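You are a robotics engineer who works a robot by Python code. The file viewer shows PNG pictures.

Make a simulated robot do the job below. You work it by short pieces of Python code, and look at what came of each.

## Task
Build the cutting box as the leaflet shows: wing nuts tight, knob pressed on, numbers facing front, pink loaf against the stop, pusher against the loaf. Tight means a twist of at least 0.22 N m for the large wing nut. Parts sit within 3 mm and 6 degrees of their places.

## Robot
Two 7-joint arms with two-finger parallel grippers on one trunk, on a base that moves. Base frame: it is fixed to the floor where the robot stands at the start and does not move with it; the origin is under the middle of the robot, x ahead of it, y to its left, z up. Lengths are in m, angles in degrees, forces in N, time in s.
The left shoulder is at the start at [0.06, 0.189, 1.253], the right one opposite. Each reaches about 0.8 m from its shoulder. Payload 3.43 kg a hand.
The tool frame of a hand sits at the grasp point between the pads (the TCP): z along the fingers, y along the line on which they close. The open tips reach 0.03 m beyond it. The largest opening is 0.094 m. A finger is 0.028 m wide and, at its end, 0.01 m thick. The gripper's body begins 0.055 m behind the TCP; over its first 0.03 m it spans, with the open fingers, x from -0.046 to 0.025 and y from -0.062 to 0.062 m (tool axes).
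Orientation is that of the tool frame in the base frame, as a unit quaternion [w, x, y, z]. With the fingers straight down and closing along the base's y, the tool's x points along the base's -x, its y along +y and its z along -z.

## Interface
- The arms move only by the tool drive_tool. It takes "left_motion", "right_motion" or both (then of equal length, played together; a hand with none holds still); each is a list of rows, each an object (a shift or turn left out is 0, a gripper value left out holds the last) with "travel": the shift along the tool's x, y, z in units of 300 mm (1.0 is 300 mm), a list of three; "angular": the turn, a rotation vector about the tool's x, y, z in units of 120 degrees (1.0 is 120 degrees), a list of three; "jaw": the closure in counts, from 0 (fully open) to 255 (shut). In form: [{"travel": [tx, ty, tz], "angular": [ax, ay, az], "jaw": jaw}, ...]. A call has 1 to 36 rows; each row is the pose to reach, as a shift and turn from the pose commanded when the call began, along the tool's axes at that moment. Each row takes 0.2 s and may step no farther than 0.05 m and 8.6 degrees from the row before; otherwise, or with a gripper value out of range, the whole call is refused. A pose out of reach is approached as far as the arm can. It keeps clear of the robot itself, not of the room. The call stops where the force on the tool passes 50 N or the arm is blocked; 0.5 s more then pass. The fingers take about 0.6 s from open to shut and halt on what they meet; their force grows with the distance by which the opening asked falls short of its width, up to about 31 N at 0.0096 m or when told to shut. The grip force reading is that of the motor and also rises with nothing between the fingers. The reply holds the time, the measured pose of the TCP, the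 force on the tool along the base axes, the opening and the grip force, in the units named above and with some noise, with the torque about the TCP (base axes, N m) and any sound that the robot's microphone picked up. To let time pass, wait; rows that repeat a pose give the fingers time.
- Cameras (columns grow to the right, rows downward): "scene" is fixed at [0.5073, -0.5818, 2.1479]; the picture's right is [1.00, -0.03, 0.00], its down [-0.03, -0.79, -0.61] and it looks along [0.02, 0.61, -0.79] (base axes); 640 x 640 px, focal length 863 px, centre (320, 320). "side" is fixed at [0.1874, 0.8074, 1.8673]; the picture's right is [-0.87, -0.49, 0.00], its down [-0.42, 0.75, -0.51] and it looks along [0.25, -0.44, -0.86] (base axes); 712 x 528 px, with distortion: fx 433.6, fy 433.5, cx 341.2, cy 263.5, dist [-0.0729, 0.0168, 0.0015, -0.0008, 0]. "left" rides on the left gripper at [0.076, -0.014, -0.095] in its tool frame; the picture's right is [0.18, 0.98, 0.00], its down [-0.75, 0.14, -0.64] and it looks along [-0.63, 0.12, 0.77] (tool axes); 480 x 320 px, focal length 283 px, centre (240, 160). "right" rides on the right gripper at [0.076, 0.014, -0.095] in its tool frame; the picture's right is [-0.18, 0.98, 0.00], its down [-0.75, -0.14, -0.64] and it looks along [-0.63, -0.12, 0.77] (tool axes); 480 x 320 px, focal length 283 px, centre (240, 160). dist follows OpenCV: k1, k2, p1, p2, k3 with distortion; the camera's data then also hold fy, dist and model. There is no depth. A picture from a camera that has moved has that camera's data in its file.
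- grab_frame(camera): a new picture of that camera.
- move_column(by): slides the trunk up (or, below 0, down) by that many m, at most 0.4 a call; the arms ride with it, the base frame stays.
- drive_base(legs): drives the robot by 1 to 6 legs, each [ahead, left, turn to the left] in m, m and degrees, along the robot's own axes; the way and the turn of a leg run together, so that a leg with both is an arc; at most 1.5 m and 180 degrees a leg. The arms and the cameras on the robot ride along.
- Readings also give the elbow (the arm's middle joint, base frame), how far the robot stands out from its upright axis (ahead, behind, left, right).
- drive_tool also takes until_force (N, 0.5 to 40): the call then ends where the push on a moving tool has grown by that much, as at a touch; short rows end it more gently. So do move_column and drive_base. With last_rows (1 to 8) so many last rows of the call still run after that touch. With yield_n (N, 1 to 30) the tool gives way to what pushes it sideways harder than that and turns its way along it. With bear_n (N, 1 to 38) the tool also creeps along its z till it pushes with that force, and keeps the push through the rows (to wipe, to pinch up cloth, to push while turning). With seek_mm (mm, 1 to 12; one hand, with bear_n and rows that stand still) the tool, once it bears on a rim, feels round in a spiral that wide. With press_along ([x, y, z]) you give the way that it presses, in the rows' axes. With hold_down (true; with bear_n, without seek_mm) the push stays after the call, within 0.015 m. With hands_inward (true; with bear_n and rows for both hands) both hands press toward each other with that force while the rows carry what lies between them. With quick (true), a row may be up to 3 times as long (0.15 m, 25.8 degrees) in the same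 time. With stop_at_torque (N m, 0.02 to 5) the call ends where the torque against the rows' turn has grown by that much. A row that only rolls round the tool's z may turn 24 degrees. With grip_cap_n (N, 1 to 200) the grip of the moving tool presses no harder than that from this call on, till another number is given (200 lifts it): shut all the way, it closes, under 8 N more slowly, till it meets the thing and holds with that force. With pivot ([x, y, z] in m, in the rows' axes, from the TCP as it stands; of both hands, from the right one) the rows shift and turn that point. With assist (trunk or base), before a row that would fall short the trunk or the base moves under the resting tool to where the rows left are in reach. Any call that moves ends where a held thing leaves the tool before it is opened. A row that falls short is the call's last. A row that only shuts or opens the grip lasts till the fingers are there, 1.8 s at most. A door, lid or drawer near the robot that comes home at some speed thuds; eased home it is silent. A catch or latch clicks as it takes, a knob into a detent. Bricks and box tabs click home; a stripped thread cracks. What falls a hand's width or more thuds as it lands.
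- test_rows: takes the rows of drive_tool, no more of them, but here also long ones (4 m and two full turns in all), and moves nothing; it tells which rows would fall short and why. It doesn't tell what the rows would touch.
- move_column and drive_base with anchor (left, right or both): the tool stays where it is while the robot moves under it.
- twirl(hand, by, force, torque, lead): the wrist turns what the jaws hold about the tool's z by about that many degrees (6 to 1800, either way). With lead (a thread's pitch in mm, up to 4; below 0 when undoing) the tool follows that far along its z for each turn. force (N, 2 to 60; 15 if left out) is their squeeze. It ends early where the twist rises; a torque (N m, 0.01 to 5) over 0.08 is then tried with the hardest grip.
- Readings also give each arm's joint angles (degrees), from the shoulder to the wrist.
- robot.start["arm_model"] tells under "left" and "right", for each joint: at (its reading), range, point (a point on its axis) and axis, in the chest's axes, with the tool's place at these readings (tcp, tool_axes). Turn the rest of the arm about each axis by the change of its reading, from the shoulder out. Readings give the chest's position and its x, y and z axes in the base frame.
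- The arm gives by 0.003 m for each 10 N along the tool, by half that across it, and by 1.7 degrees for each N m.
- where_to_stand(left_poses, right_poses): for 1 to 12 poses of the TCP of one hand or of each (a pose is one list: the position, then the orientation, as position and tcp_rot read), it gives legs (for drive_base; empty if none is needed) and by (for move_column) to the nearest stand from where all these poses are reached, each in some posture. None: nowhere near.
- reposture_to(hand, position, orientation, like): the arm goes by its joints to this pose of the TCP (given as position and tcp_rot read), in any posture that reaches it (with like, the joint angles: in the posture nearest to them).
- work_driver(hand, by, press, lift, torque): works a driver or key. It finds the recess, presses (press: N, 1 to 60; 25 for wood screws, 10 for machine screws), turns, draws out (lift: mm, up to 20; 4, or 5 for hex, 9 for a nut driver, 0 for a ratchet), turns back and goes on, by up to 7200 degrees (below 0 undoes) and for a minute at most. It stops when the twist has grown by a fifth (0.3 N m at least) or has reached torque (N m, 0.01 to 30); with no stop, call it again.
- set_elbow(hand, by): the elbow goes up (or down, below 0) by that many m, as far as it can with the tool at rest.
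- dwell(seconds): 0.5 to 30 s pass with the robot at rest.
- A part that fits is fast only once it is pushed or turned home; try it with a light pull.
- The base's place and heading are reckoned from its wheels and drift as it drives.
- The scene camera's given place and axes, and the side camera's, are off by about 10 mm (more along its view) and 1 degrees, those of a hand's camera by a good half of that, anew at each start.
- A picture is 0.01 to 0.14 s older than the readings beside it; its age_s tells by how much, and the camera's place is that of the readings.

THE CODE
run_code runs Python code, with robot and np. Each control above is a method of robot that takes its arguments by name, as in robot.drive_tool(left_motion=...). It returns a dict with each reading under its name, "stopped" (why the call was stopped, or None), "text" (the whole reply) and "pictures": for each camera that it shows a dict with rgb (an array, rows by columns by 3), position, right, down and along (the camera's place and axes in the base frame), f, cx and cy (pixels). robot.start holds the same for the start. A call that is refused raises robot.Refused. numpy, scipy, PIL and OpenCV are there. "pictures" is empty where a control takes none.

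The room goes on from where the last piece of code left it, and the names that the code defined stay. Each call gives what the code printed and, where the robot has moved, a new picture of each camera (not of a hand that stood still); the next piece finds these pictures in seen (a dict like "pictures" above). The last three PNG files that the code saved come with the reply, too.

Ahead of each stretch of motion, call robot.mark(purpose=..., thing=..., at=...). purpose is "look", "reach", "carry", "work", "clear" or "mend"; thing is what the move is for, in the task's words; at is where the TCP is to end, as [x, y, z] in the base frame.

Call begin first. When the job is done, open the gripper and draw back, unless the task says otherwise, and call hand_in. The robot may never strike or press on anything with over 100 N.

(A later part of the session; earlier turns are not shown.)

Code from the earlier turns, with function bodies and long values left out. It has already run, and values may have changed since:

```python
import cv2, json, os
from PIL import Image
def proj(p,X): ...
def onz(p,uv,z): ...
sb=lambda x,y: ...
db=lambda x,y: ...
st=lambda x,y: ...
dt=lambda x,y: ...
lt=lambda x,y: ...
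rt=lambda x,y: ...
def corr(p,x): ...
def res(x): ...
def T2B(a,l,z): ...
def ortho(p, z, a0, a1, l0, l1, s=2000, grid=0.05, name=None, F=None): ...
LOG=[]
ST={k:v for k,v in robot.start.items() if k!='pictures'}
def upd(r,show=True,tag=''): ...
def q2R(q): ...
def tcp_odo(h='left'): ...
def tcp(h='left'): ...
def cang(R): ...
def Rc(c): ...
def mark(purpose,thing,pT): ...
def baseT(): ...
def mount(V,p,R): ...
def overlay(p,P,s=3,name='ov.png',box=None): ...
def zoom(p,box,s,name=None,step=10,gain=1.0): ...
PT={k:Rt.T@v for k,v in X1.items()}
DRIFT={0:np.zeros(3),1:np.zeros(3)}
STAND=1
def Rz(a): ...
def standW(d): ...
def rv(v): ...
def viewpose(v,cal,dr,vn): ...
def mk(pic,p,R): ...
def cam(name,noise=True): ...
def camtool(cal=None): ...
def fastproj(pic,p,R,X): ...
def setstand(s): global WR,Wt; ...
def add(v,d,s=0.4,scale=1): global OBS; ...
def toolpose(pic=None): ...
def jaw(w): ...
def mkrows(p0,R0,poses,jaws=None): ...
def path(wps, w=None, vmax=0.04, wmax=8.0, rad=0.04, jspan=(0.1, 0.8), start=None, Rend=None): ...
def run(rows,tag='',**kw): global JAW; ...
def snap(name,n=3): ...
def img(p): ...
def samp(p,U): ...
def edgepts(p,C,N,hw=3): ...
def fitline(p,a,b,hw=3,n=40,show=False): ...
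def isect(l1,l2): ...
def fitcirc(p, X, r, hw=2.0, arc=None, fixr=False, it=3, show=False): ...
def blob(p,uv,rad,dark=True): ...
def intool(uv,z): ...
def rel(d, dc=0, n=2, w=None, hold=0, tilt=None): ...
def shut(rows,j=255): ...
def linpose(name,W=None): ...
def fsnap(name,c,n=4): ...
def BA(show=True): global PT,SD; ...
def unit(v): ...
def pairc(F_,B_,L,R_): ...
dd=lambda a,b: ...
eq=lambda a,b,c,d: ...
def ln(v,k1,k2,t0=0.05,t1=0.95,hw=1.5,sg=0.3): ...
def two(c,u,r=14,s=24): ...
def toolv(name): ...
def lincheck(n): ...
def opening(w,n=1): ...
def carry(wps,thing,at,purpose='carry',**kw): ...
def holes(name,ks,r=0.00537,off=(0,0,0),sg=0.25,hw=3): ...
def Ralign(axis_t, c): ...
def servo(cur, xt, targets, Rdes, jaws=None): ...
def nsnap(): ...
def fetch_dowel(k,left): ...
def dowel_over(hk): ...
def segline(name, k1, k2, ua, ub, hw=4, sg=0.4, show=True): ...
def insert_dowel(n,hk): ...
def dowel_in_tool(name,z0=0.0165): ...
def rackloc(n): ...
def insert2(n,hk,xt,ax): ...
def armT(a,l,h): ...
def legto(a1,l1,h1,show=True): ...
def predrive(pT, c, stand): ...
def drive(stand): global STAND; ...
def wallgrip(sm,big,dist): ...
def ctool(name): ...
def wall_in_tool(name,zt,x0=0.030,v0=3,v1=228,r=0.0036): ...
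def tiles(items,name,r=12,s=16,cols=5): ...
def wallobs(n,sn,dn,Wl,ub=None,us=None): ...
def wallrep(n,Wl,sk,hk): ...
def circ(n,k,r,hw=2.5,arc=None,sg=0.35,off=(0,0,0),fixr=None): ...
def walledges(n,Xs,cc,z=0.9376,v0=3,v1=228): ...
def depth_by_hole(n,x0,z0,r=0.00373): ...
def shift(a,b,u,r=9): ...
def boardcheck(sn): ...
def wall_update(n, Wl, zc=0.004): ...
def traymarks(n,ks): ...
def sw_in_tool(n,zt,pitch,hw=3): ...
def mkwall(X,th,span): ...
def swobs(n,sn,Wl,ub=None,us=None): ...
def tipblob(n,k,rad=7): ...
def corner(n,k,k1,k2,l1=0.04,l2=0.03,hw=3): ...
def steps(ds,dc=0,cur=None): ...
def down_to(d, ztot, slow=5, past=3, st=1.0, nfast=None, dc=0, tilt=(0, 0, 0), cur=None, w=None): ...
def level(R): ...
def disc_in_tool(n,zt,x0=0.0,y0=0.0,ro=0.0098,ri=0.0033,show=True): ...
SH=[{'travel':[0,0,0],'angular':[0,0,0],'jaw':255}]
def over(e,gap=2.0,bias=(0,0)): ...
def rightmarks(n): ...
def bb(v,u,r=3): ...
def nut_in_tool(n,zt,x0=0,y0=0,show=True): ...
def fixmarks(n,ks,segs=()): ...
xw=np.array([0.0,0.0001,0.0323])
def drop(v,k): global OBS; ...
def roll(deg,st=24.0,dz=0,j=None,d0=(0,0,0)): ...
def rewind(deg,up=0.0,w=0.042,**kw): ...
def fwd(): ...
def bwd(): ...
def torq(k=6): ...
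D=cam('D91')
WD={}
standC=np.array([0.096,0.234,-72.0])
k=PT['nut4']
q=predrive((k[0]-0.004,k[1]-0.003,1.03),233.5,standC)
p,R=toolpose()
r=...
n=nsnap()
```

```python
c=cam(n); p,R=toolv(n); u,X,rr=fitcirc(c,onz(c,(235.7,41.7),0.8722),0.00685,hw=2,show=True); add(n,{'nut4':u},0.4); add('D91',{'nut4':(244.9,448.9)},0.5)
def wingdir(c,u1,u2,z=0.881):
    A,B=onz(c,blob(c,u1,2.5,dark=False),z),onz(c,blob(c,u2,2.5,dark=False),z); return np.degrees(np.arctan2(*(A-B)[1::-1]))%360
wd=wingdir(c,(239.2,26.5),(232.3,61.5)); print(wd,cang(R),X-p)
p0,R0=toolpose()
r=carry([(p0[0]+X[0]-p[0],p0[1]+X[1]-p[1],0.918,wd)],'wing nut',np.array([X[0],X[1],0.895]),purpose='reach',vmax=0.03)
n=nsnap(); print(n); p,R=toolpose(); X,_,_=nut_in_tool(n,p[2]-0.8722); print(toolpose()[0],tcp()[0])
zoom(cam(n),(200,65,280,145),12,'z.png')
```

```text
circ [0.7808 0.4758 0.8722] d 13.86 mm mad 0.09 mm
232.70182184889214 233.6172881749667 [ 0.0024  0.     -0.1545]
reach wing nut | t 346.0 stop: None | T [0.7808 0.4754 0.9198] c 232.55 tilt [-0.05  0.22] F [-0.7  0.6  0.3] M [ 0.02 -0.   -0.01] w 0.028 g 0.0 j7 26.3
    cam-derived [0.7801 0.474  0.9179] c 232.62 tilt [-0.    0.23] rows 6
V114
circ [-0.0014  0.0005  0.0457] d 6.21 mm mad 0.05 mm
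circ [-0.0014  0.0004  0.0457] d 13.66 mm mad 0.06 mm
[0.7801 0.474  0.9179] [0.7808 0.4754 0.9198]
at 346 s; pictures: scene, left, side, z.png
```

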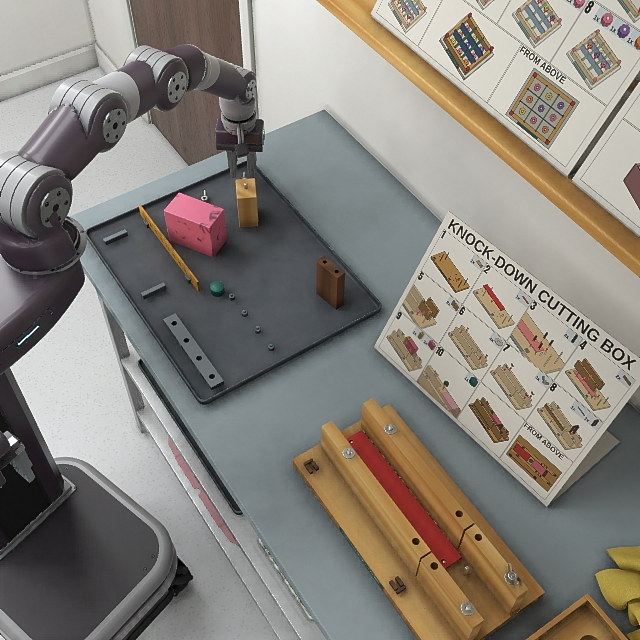

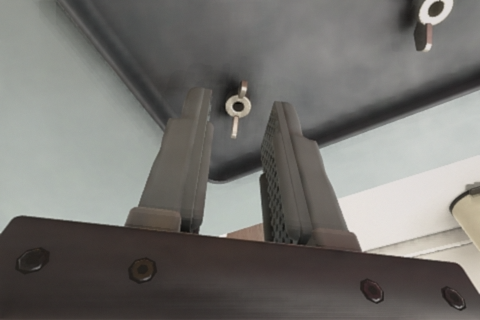

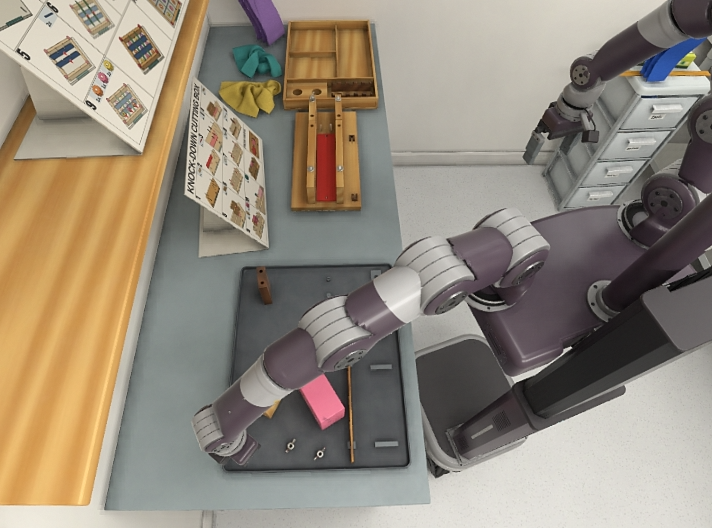

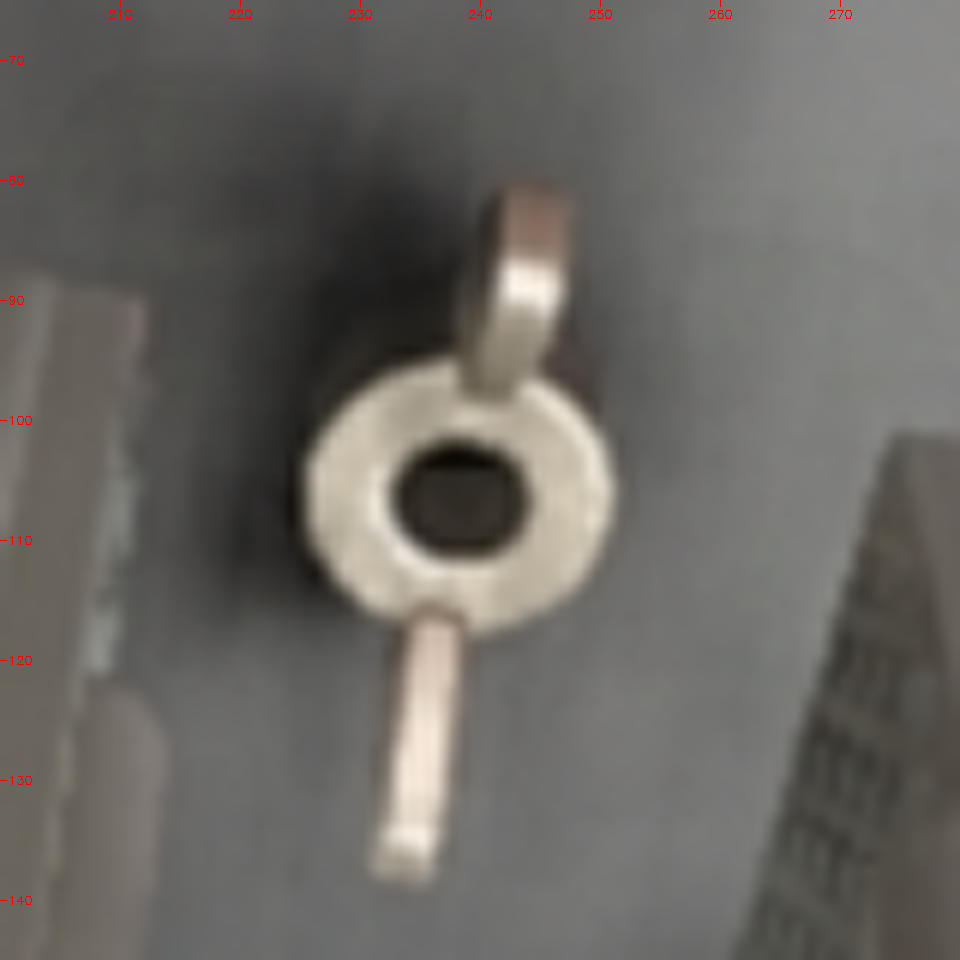

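```python
def zest():
    return (toolpose()[0][2]+tcp()[0][2]-0.0014)/2
def grab_nut(X,key):
    global n,r,xw
    p,R=toolpose(); d=(R@np.array([X[0],X[1],0]))*1e3+R[:,2]*(X[2]-0.0234)*1e3*0
    r=run(down_to(d[:2],(zest()-0.8958)*1e3,slow=3,past=0,st=1.5),'down',until_force=3)
    n=nsnap(); z=zest(); X,_,_=nut_in_tool(n,z-0.8722); print('z',z)
    if abs(X[0])>0.0011 or abs(X[1])>0.002 or z<0.8945:
        p,R=toolpose(); d=(R@np.array([X[0],X[1],0]))*1e3
        r=run(steps([(d[0],d[1],(0.8958-z)*1e3)]),'centre'); n=nsnap(); z=zest(); X,_,_=nut_in_tool(n,z-0.8722); print('z',z)
    if abs(X[0])<0.0013:
        r=run(SH,'grip nut',grip_cap_n=200); n=nsnap(); z=(z+zest())/2; X,_,_=nut_in_tool(n,z-0.8722); xw=np.array([X[0],X[1],z-0.8633]); print(n,'xw',xw)
    zoom(cam(n),(200,85,280,165),12,'z.png')
circ(n,'nut4',0.0032,hw=6,off=(0.0022,-0.0015,0))
grab_nut(X,'nut4')
```

```text
circ [0.7805 0.4756 0.8722] d 6.21 mm mad 0.06 mm
down | t 347.8 stop: None | T [0.783  0.4757 0.899 ] c 232.55 tilt [0.07 0.25] F [-0.8 -0.7 -0.5] M [0.   0.   0.02] w 0.028 g 0.0 j7 26.1
    cam-derived [0.7818 0.4755 0.897 ] c 232.64 tilt [0.04 0.19] rows 7
circ [0.0003 0.0008 0.0251] d 6.48 mm mad 0.03 mm
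circ [0.0003 0.0008 0.0251] d 13.86 mm mad 0.05 mm
z 0.8972773805699095
grip nut | t 348.3 stop: None | T [0.7827 0.4758 0.8988] c 232.63 tilt [-0.05  0.22] F [-0.1  0.4 -1. ] M [-0.01  0.02  0.  ] w 0.0124 g 31.3 j7 26.1
    cam-derived [0.7816 0.4757 0.8967] c 232.64 tilt [-0.02  0.18] rows 1
circ [0.0002 0.0002 0.025 ] d 6.60 mm mad 0.10 mm
circ [0.0002 0.0005 0.025 ] d 13.27 mm mad 0.16 mm
V116 xw [0.0002 0.0002 0.0339]
at 348 s; pictures: scene, left, side, z.png
```

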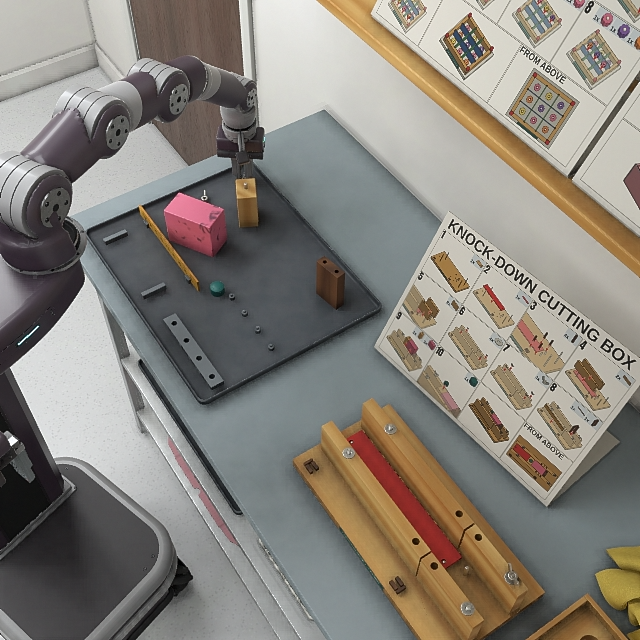

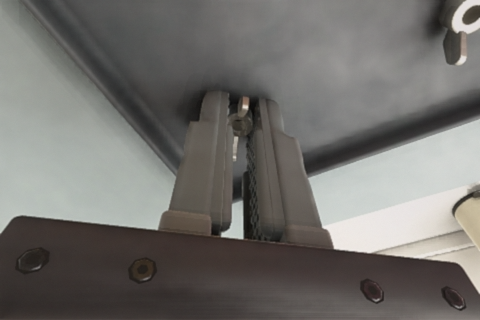

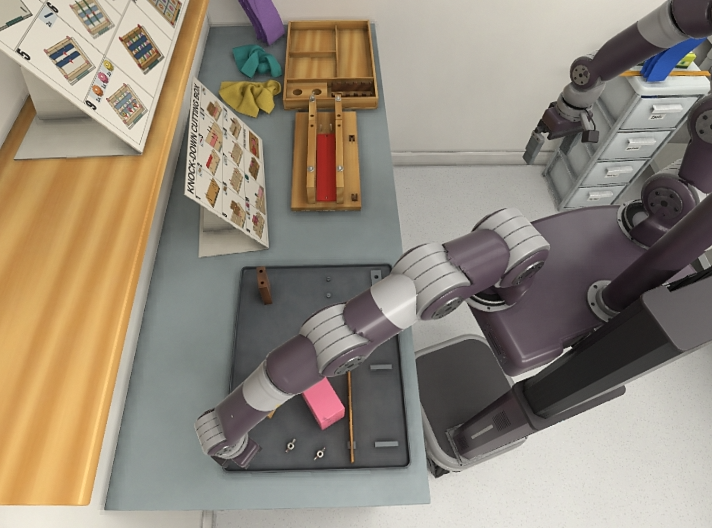

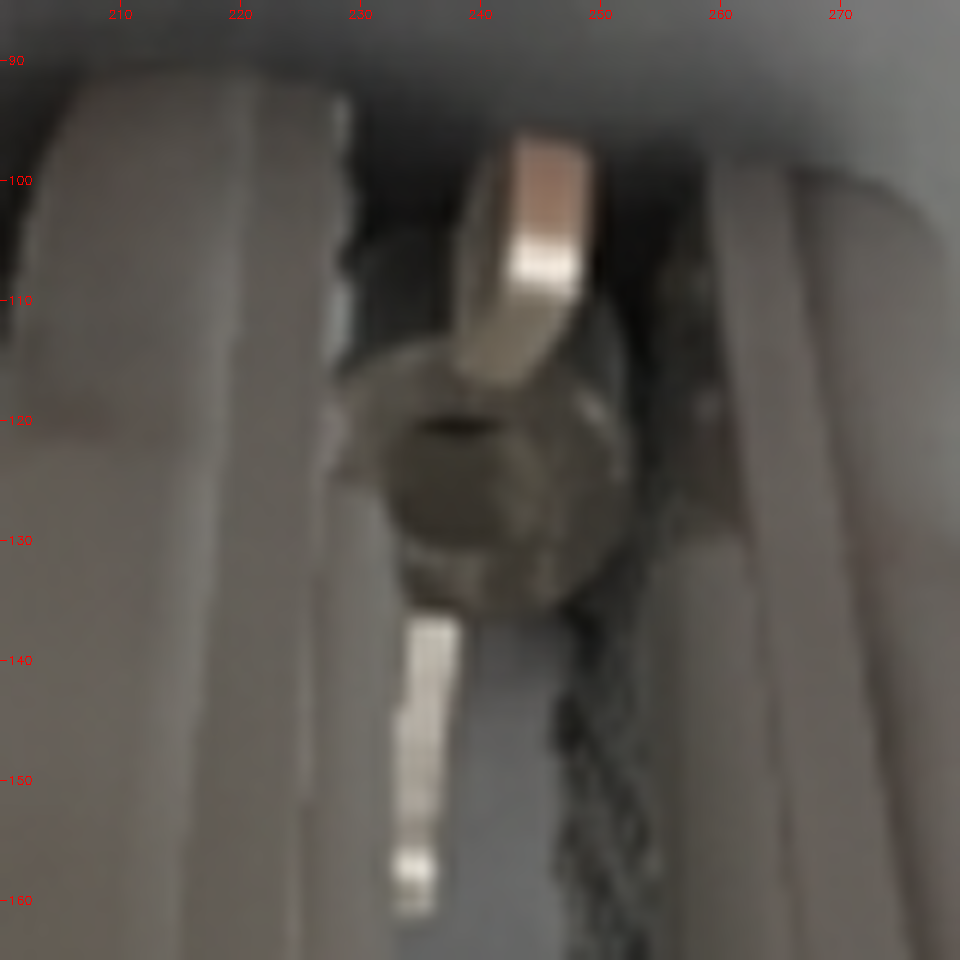

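```python
s=PT['sFLt']; p,R=toolpose(); cN=286
h=s[:2]-0.014*np.array([np.cos(np.radians(cN)),np.sin(np.radians(cN))])
r=carry([(p[0]-0.002,p[1],1.04,None),(h[0],h[1]+0.05,1.04,cN),(h[0],h[1],1.017,cN)],'wing nut',np.array([s[0],s[1],1.0]),rad=0.045)
n=nsnap(); print(n); X,_,_=nut_in_tool(n,0.025)
Image.fromarray(cv2.resize(cam(n)['rgb'],None,fx=3,fy=3,interpolation=cv2.INTER_CUBIC)).save('v.png')
tiles([(n,proj(cam(n),PT[k])[0]) for k in ['sFLt','sBLt','pinLt']],'t.png',cols=3,r=16,s=14)
```

```text
carry wing nut | t 354.2 stop: None | T [ 0.5572 -0.2187  1.0178] c 285.99 tilt [ 0.23 -0.11] F [ 0.1  1.1 -0.3] M [-0.02 -0.01 -0.01] w 0.0124 g 31.1 j7 166.6
    cam-derived [ 0.5559 -0.2204  1.0175] c 286.09 tilt [ 0.22 -0.26] rows 24
V117
circ [0.     0.0003 0.025 ] d 7.33 mm mad 0.10 mm
circ [0.     0.0006 0.025 ] d 12.02 mm mad 0.12 mm
at 354 s; pictures: scene, left, side, v.png, t.png
```

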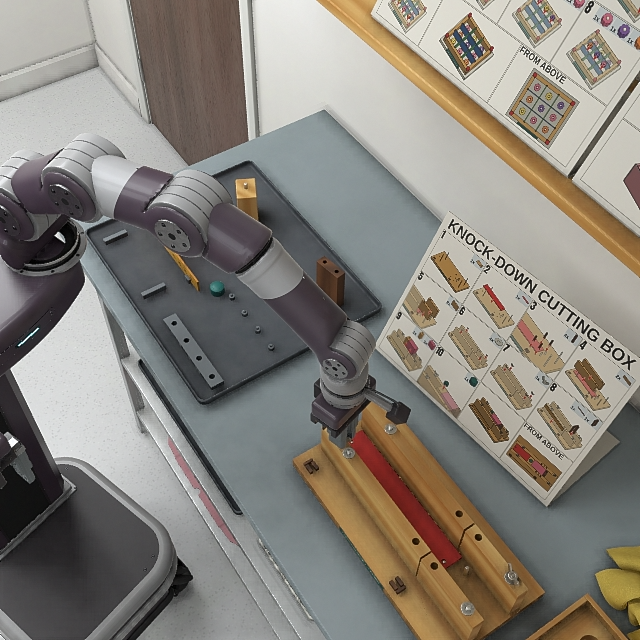

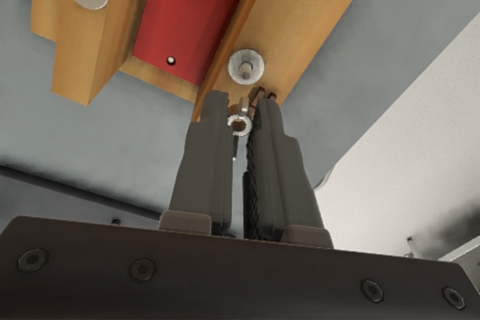

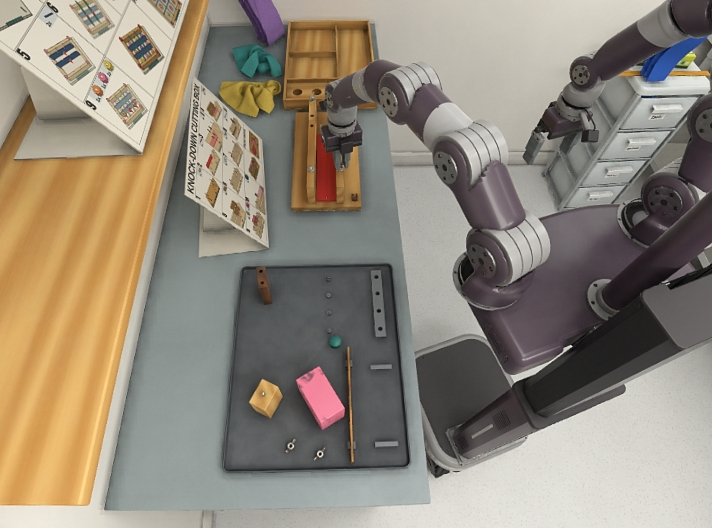

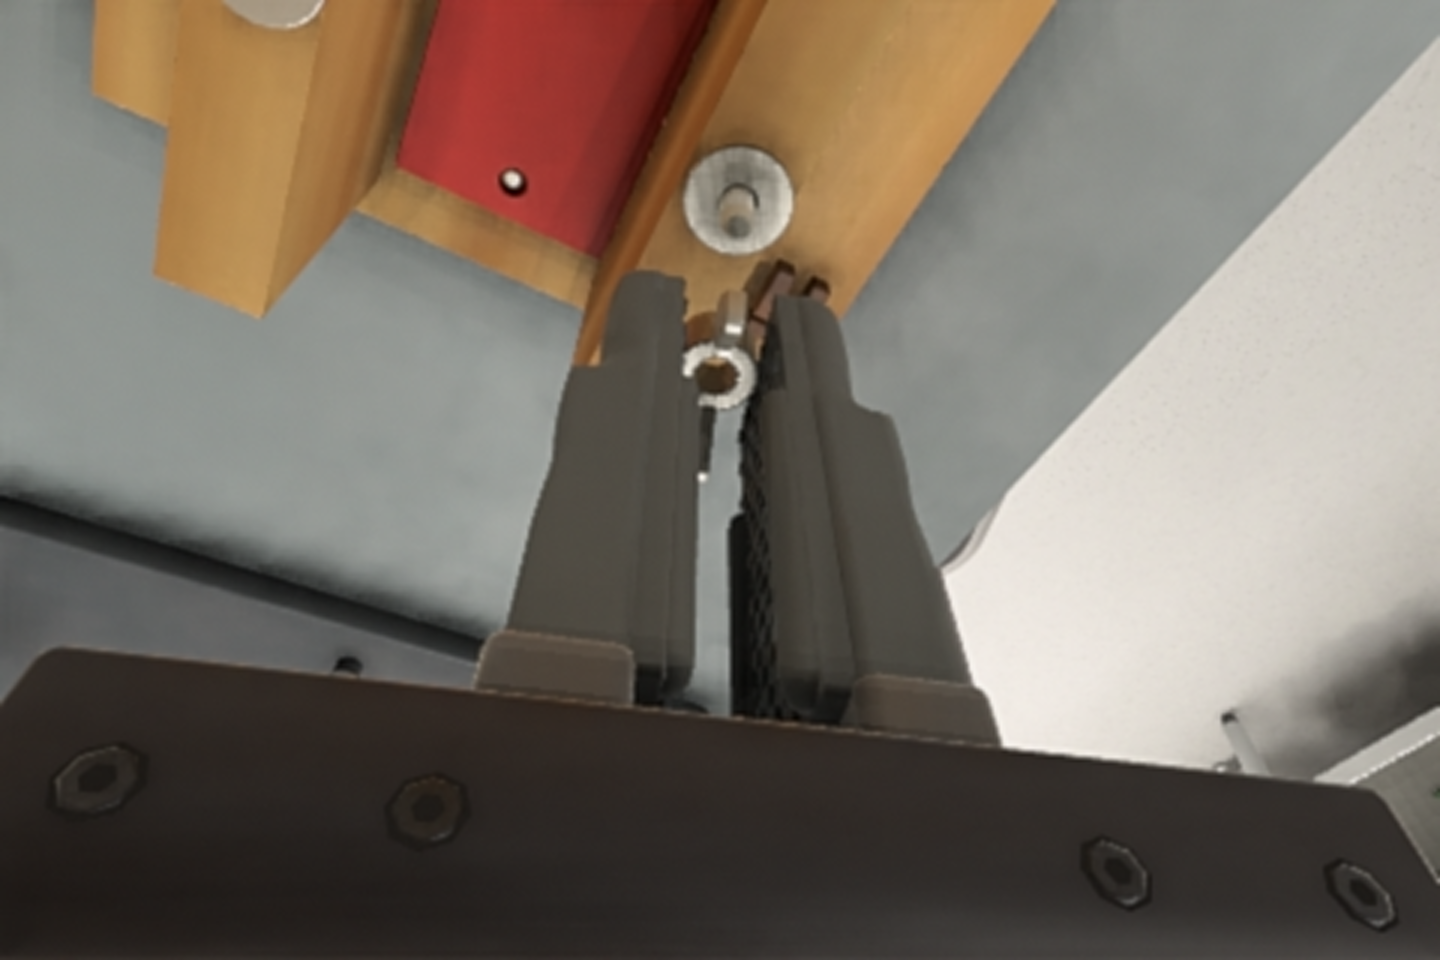

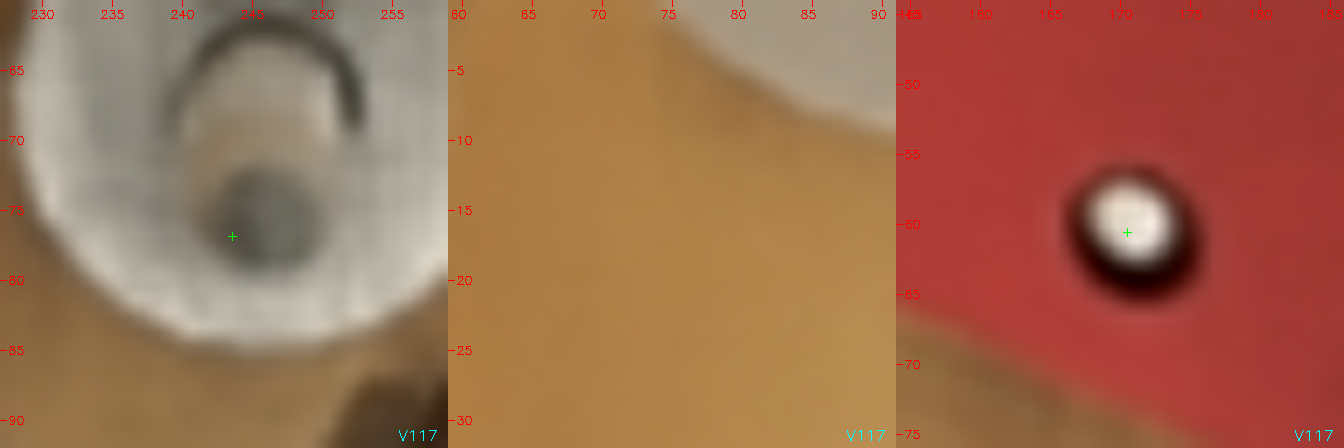

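```python
add(n,{'sFLt':(246.0,75.7),'pinLt':(170.8,59.8)},0.3); BA(show=False)
PT['WFL']=np.array([0.5597,-0.2346,0.9595]); circ(n,'WFL',0.0098,hw=4,sg=0.25)
for v in ['V74']: 
    add(v,{'pinLt':blob(cam(v),proj(cam(v),PT['pinLt'])[0],4,dark=False)},0.4); circ(v,'WBL',0.0098,hw=5,sg=0.25); circ(v,'WFL',0.0098,hw=5,sg=0.25)
segline(n,'c_FL','c_FR',('v',5),('v',98)); segline(n,'c_BL','c_FL',124,190); segline(n,'c_BL','c_BR',('v',2),('v',28))
BA(show=False)
xw=np.array([0.0001,0.0002,0.0339])
p,R=toolv(n); e=(p+R@xw-PT['sFLt'])*1e3; print(p,np.degrees(R[:2,2]),'nut - stud',e,proj(cam(n),PT['sFLt']),PT['WFL'],DRIFT[STAND])
assert 10<np.hypot(*e[:2])<19 and 8<e[2]<17
mark('carry','wing nut',PT['sFLt']+[0,0,0.028])
r=run(over(e,3,(0,-0.2)),'over stud',until_force=3)
n=nsnap(); print(n)
add(n,{'pinLt':blob(cam(n),proj(cam(n),PT['pinLt'])[0],4,dark=False)},0.3)
segline(n,'c_FL','c_FR',('v',5),('v',98)); segline(n,'c_BL','c_FL',124,175); segline(n,'c_BL','c_BR',('v',2),('v',38)); BA(show=False)
circ(n,'WBL',0.0098,hw=4,sg=0.3); circ(n,'WFL',0.0097,hw=3,arc=(cN-95,cN+35),sg=0.4); BA(show=False)
p,R=toolv(n); e=(p+R@xw-PT['sFLt'])*1e3; print(e)
zoom(cam(n),(200,75,280,155),12,'z.png')
```

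```text
circ [ 0.5598 -0.235   0.9595] d 19.28 mm mad 0.05 mm
circ [ 0.6394 -0.2355  0.9595] d 19.44 mm mad 0.09 mm
circ [ 0.559  -0.2348  0.9595] d 19.26 mm mad 0.06 mm
line mad 0.04 g 22.8
line mad 0.1 g 13.1
line mad 0.12 g 12.2
[ 0.5565 -0.2191  1.0171] [ 0.2315 -0.2557] nut - stud [-3.4438 15.1608 13.9135] [[246.0267  75.7057]] [ 0.56   -0.2353  0.9602] [-0.0011  0.0078  0.029 ]
over stud | t 355.5 stop: None | T [ 0.5616 -0.2346  1.0078] c 286.28 tilt [ 0.23 -0.11] F [ 0.3  0.8 -0.4] M [-0.01  0.04 -0.02] w 0.0124 g 31.0 j7 167.0
    cam-derived [ 0.5613 -0.2351  1.0058] c 286.38 tilt [ 0.17 -0.19] rows 4
V118
line mad 0.03 g 23.4
line mad 0.14 g 13.2
line mad 0.1 g 16.3
circ [ 0.6408 -0.2355  0.9593] d 19.46 mm mad 0.05 mm
circ [ 0.5602 -0.2352  0.9602] d 19.40 mm mad 0.06 mm
[ 0.7841 -0.4971  3.2187]
at 355 s; pictures: scene, left, side, z.png
```

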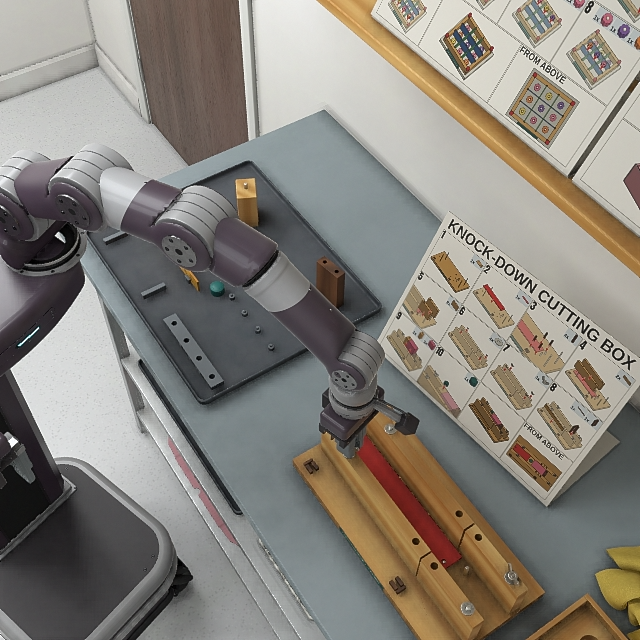

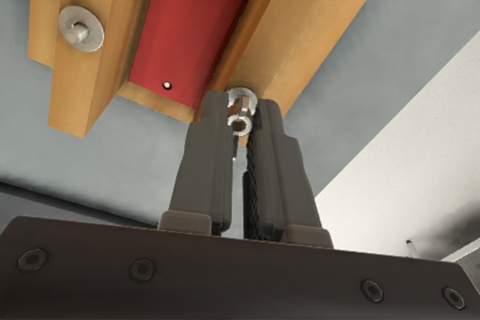

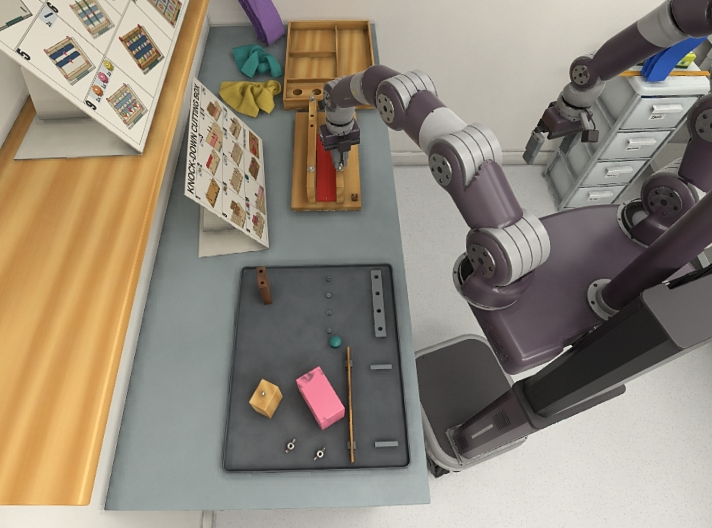

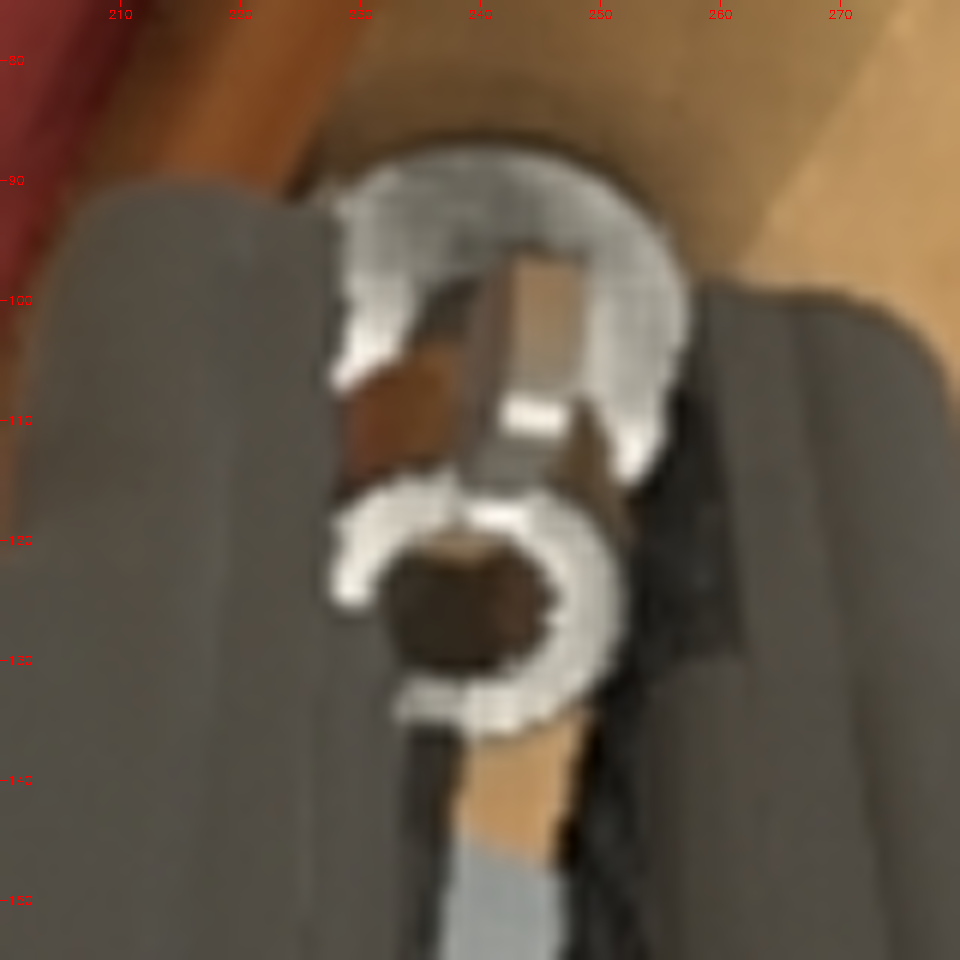

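```python
r=run(steps([(-0.7,0.3,-z) for z in [1.5,3,4.4,5.8,7.2,8.5,9.7,10.9,12.1]]),'nut on stud',until_force=4)
n=nsnap(); print(n); p,R=toolpose(); print('nut base',(p+R@xw-PT['sFLt'])*1e3,zest()-xw[2]-PT['sFLt'][2])
zoom(cam(n),(200,75,280,155),12,'z.png')
```

```text
nut on stud | t 357.7 stop: stopped in row 9 (left hand): the force on the tool changed by as much as was asked; the commanded pose now lies on the row's line, as far along as the tool got | T [ 0.5604 -0.2335  0.9973] c 286.26 tilt [ 0.32 -0.04] F [0.5 1.7 0.1] M [ 0.08  0.09 -0.03] w 0.0124 g 31.4 j7 167.1
    ["stopped in row 9 (left hand): the force on the tool changed by as much as was asked; the commanded pose now lies on the row's line, as far along as the tool got"]
    cam-derived [ 0.5593 -0.2342  0.9961] c 286.31 tilt [ 0.19 -0.1 ] rows 9
V119
nut base [-0.7039  0.1857 -7.0828] -0.007162732805945704
at 358 s; pictures: scene, left, side, z.png
```

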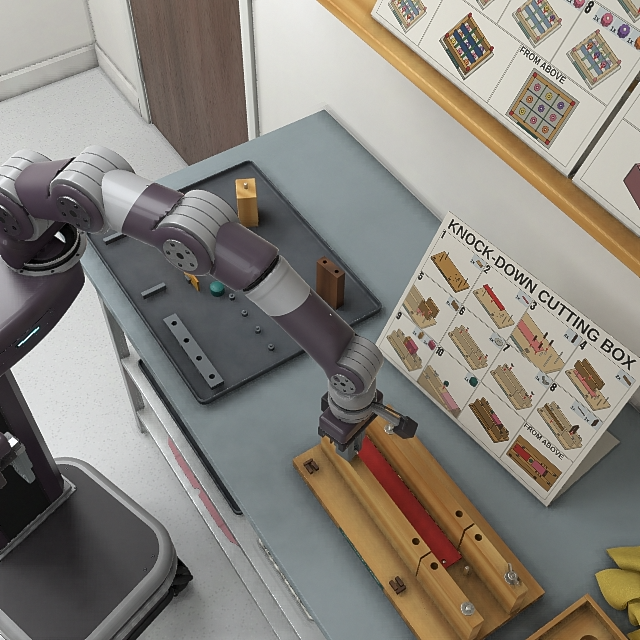

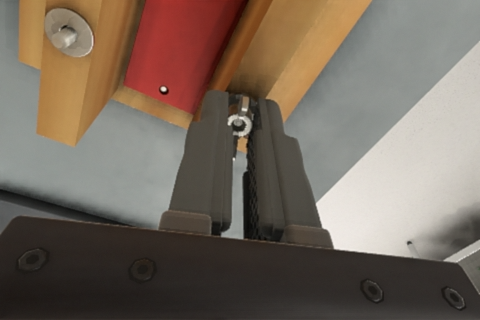

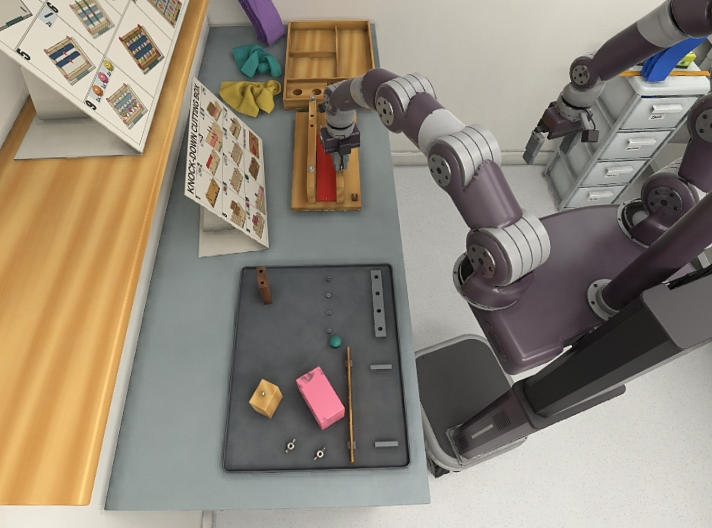

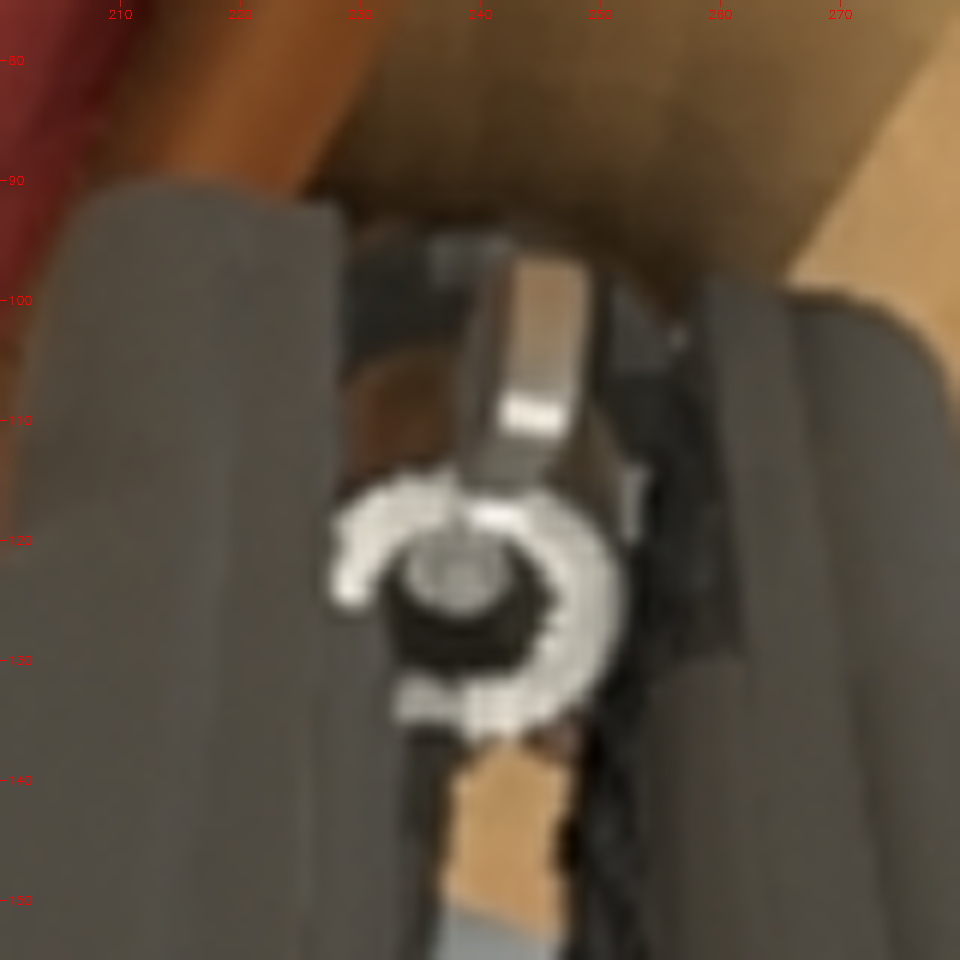

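```python
def ok():
    F=np.array(ST['left_wrist_force']); return np.linalg.norm(F)<9 and 0.0105<ST['left_grip_width']<0.0135
def run_down(key,up0):
    global n,r
    ims=[]; j7=lambda:ST['left_joint angles'][6]
    mark('work','wing nut',PT[key]+[0,0,0.023])
    r=run(roll(j7()+168.5),'turn',bear_n=4,stop_at_torque=0.12); n=nsnap(); ims.append(zoom(cam(n),(210,85,270,170),6))
    for i in range(3):
        if r['stopped'] or not ok(): break
        r=rewind(169.3-j7(),up=up0 if i==0 else 0); n=nsnap(); ims.append(zoom(cam(n),(210,85,270,170),6))
        if r['stopped'] or not ok(): break
        r=run(roll(j7()+168.5,st=24,dz=0.9),'turn',stop_at_torque=0.12); n=nsnap(); ims.append(zoom(cam(n),(210,85,270,170),6))
    while len(ims)%4: ims.append(ims[0]*0)
    Image.fromarray(np.vstack([np.hstack(ims[i:i+4]) for i in range(0,len(ims),4)])).save('z.png')
run_down('sFLt',0.4)
```

```text
turn | t 361.1 stop: None | T [ 0.5603 -0.2343  0.9965] c 310.42 tilt [ 0.18 -0.15] F [-0.2  1.3  3.6] M [ 0.02 -0.03  0.05] w 0.0124 g 30.9 j7 -169.0
    cam-derived [ 0.5592 -0.2351  0.9957] c 310.49 tilt [ 0.13 -0.19] rows 14
rewind | t 365.7 stop: None | T [ 0.5607 -0.2346  0.995 ] c 289.24 tilt [ 0.16 -0.01] F [ 2.1 -0.6  0.1] M [-0.05  0.03 -0.01] w 0.0118 g 31.3 j7 170.0
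    cam-derived [ 0.5598 -0.2362  0.9937] c 289.21 tilt [ 0.24 -0.1 ] rows 17
turn | t 369.2 stop: None | T [ 0.5606 -0.2335  0.9948] c 310.08 tilt [-0.09  0.07] F [ 1.7 -0.8  0.2] M [-0.02 -0.04  0.01] w 0.0119 g 30.7 j7 -169.3
    cam-derived [ 0.5594 -0.2363  0.9931] c 310.21 tilt [-0.12  0.  ] rows 15
rewind | t 373.6 stop: None | T [ 0.5594 -0.2333  0.9936] c 288.98 tilt [0.01 0.16] F [-1.2 -0.3  0.2] M [-0.02  0.03  0.02] w 0.0119 g 31.2 j7 169.5
    cam-derived [ 0.5604 -0.2357  0.9936] c 289.01 tilt [-0.05  0.12] rows 17
turn | t 377.5 stop: None | T [ 0.5595 -0.2333  0.9925] c 311.12 tilt [0.14 0.18] F [1.6 3.5 0.8] M [0.12 0.08 0.  ] w 0.0119 g 31.1 j7 -168.0
    cam-derived [ 0.5583 -0.2347  0.9913] c 311.22 tilt [0.07 0.03] rows 15
rewind | t 382.1 stop: None | T [ 0.5607 -0.2348  0.9955] c 288.47 tilt [ 0.23 -0.1 ] F [ 2.  -2.4  3.4] M [ 0.02 -0.05 -0.02] w 0.0119 g 30.8 j7 169.2
    cam-derived [ 0.5587 -0.2357  0.9947] c 288.53 tilt [ 0.06 -0.14] rows 17
turn | t 385.6 stop: None | T [ 0.5601 -0.2345  0.9952] c 310.78 tilt [ 0.09 -0.07] F [ 2.  -2.1  1.8] M [-0.02 -0.02  0.02] w 0.0119 g 30.8 j7 -168.5
    cam-derived [ 0.5589 -0.2358  0.9922] c 310.66 tilt [ 0.23 -0.1 ] rows 15
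at 386 s; pictures: scene, left, side, z.png
```

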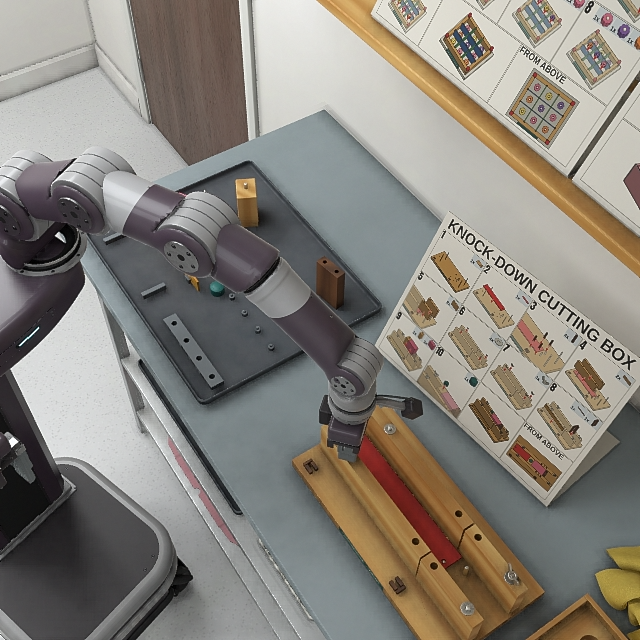

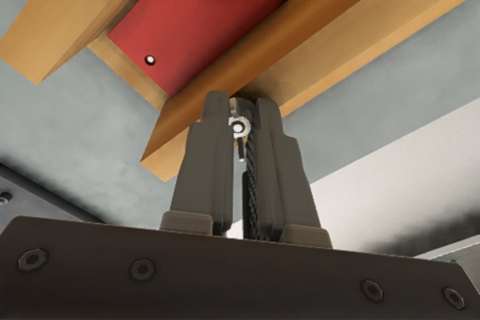

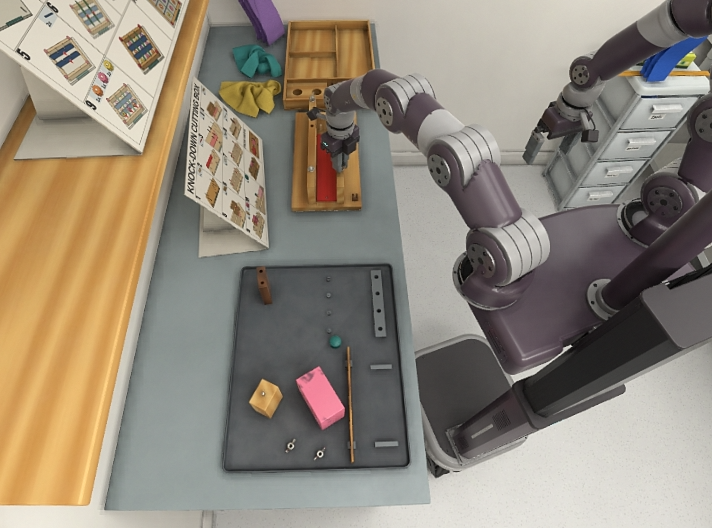

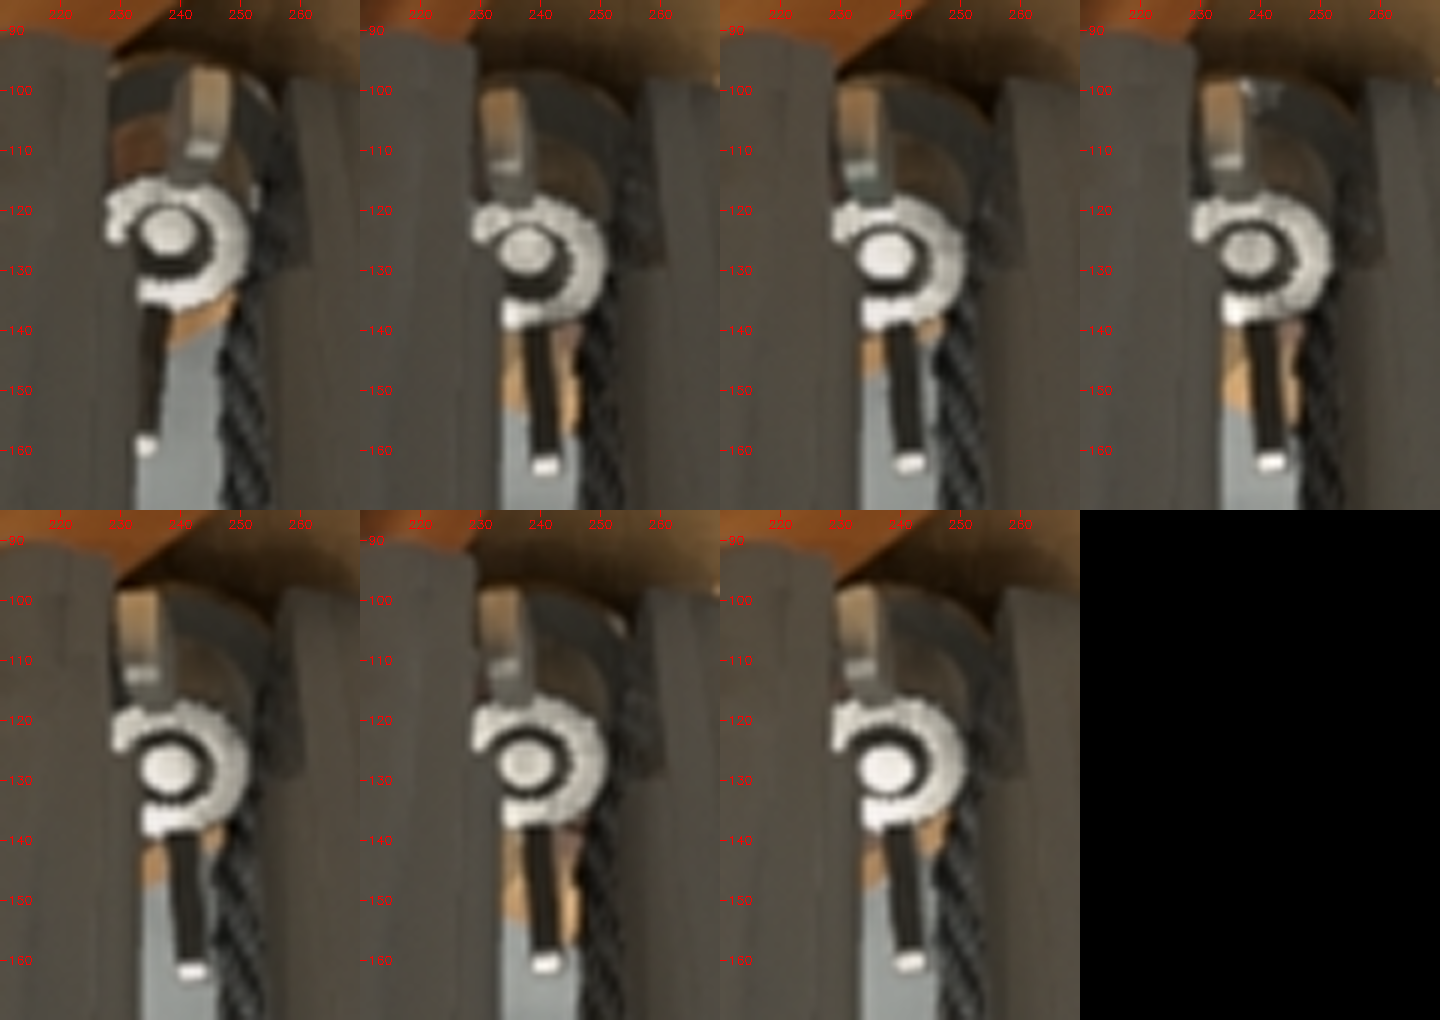

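```python
def final_tight(back=180):
    global n,r
    r=rewind(back); j0=ST['left_joint angles'][6]
    ang=[14,28]+list(np.arange(32,back-3,4.0))[:34]
    r=run([{'travel':[0,0,0],'angular':[0,0,a/120]} for a in ang],'tighten',stop_at_torque=0.33)
    print('turned',j0-ST['left_joint angles'][6],r['stopped'],[k for k in r if 'sound' in k]); n=nsnap(); zoom(cam(n),(200,75,280,175),8,'z.png')
final_tight()
```

```text
rewind | t 388.5 stop: None | T [ 0.5588 -0.2342  0.9938] c 131.00 tilt [0.14 0.18] F [0.1 0.4 0.6] M [ 0.02 -0.05  0.03] w 0.0119 g 30.6 j7 11.8
    cam-derived [ 0.5594 -0.2346  0.9919] c 131.10 tilt [0.05 0.11] rows 10
tighten | t 393.3 stop: stopped in row 14 (left hand): the torque grew by the amount asked; the commanded pose is now the measured one | T [ 0.5586 -0.2342  0.9936] c 57.20 tilt [0.06 0.25] F [0.2 1.2 0.5] M [ 0.03  0.12 -0.04] w 0.0119 g 31.0 j7 -61.9
    ['stopped in row 14 (left hand): the torque grew by the amount asked; the commanded pose is now the measured one']
    cam-derived [ 0.5584 -0.2348  0.9925] c 57.24 tilt [0.1  0.28] rows 36
turned 73.7 stopped in row 14 (left hand): the torque grew by the amount asked; the commanded pose is now the measured one []
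at 393 s; pictures: scene, left, side, z.png
```

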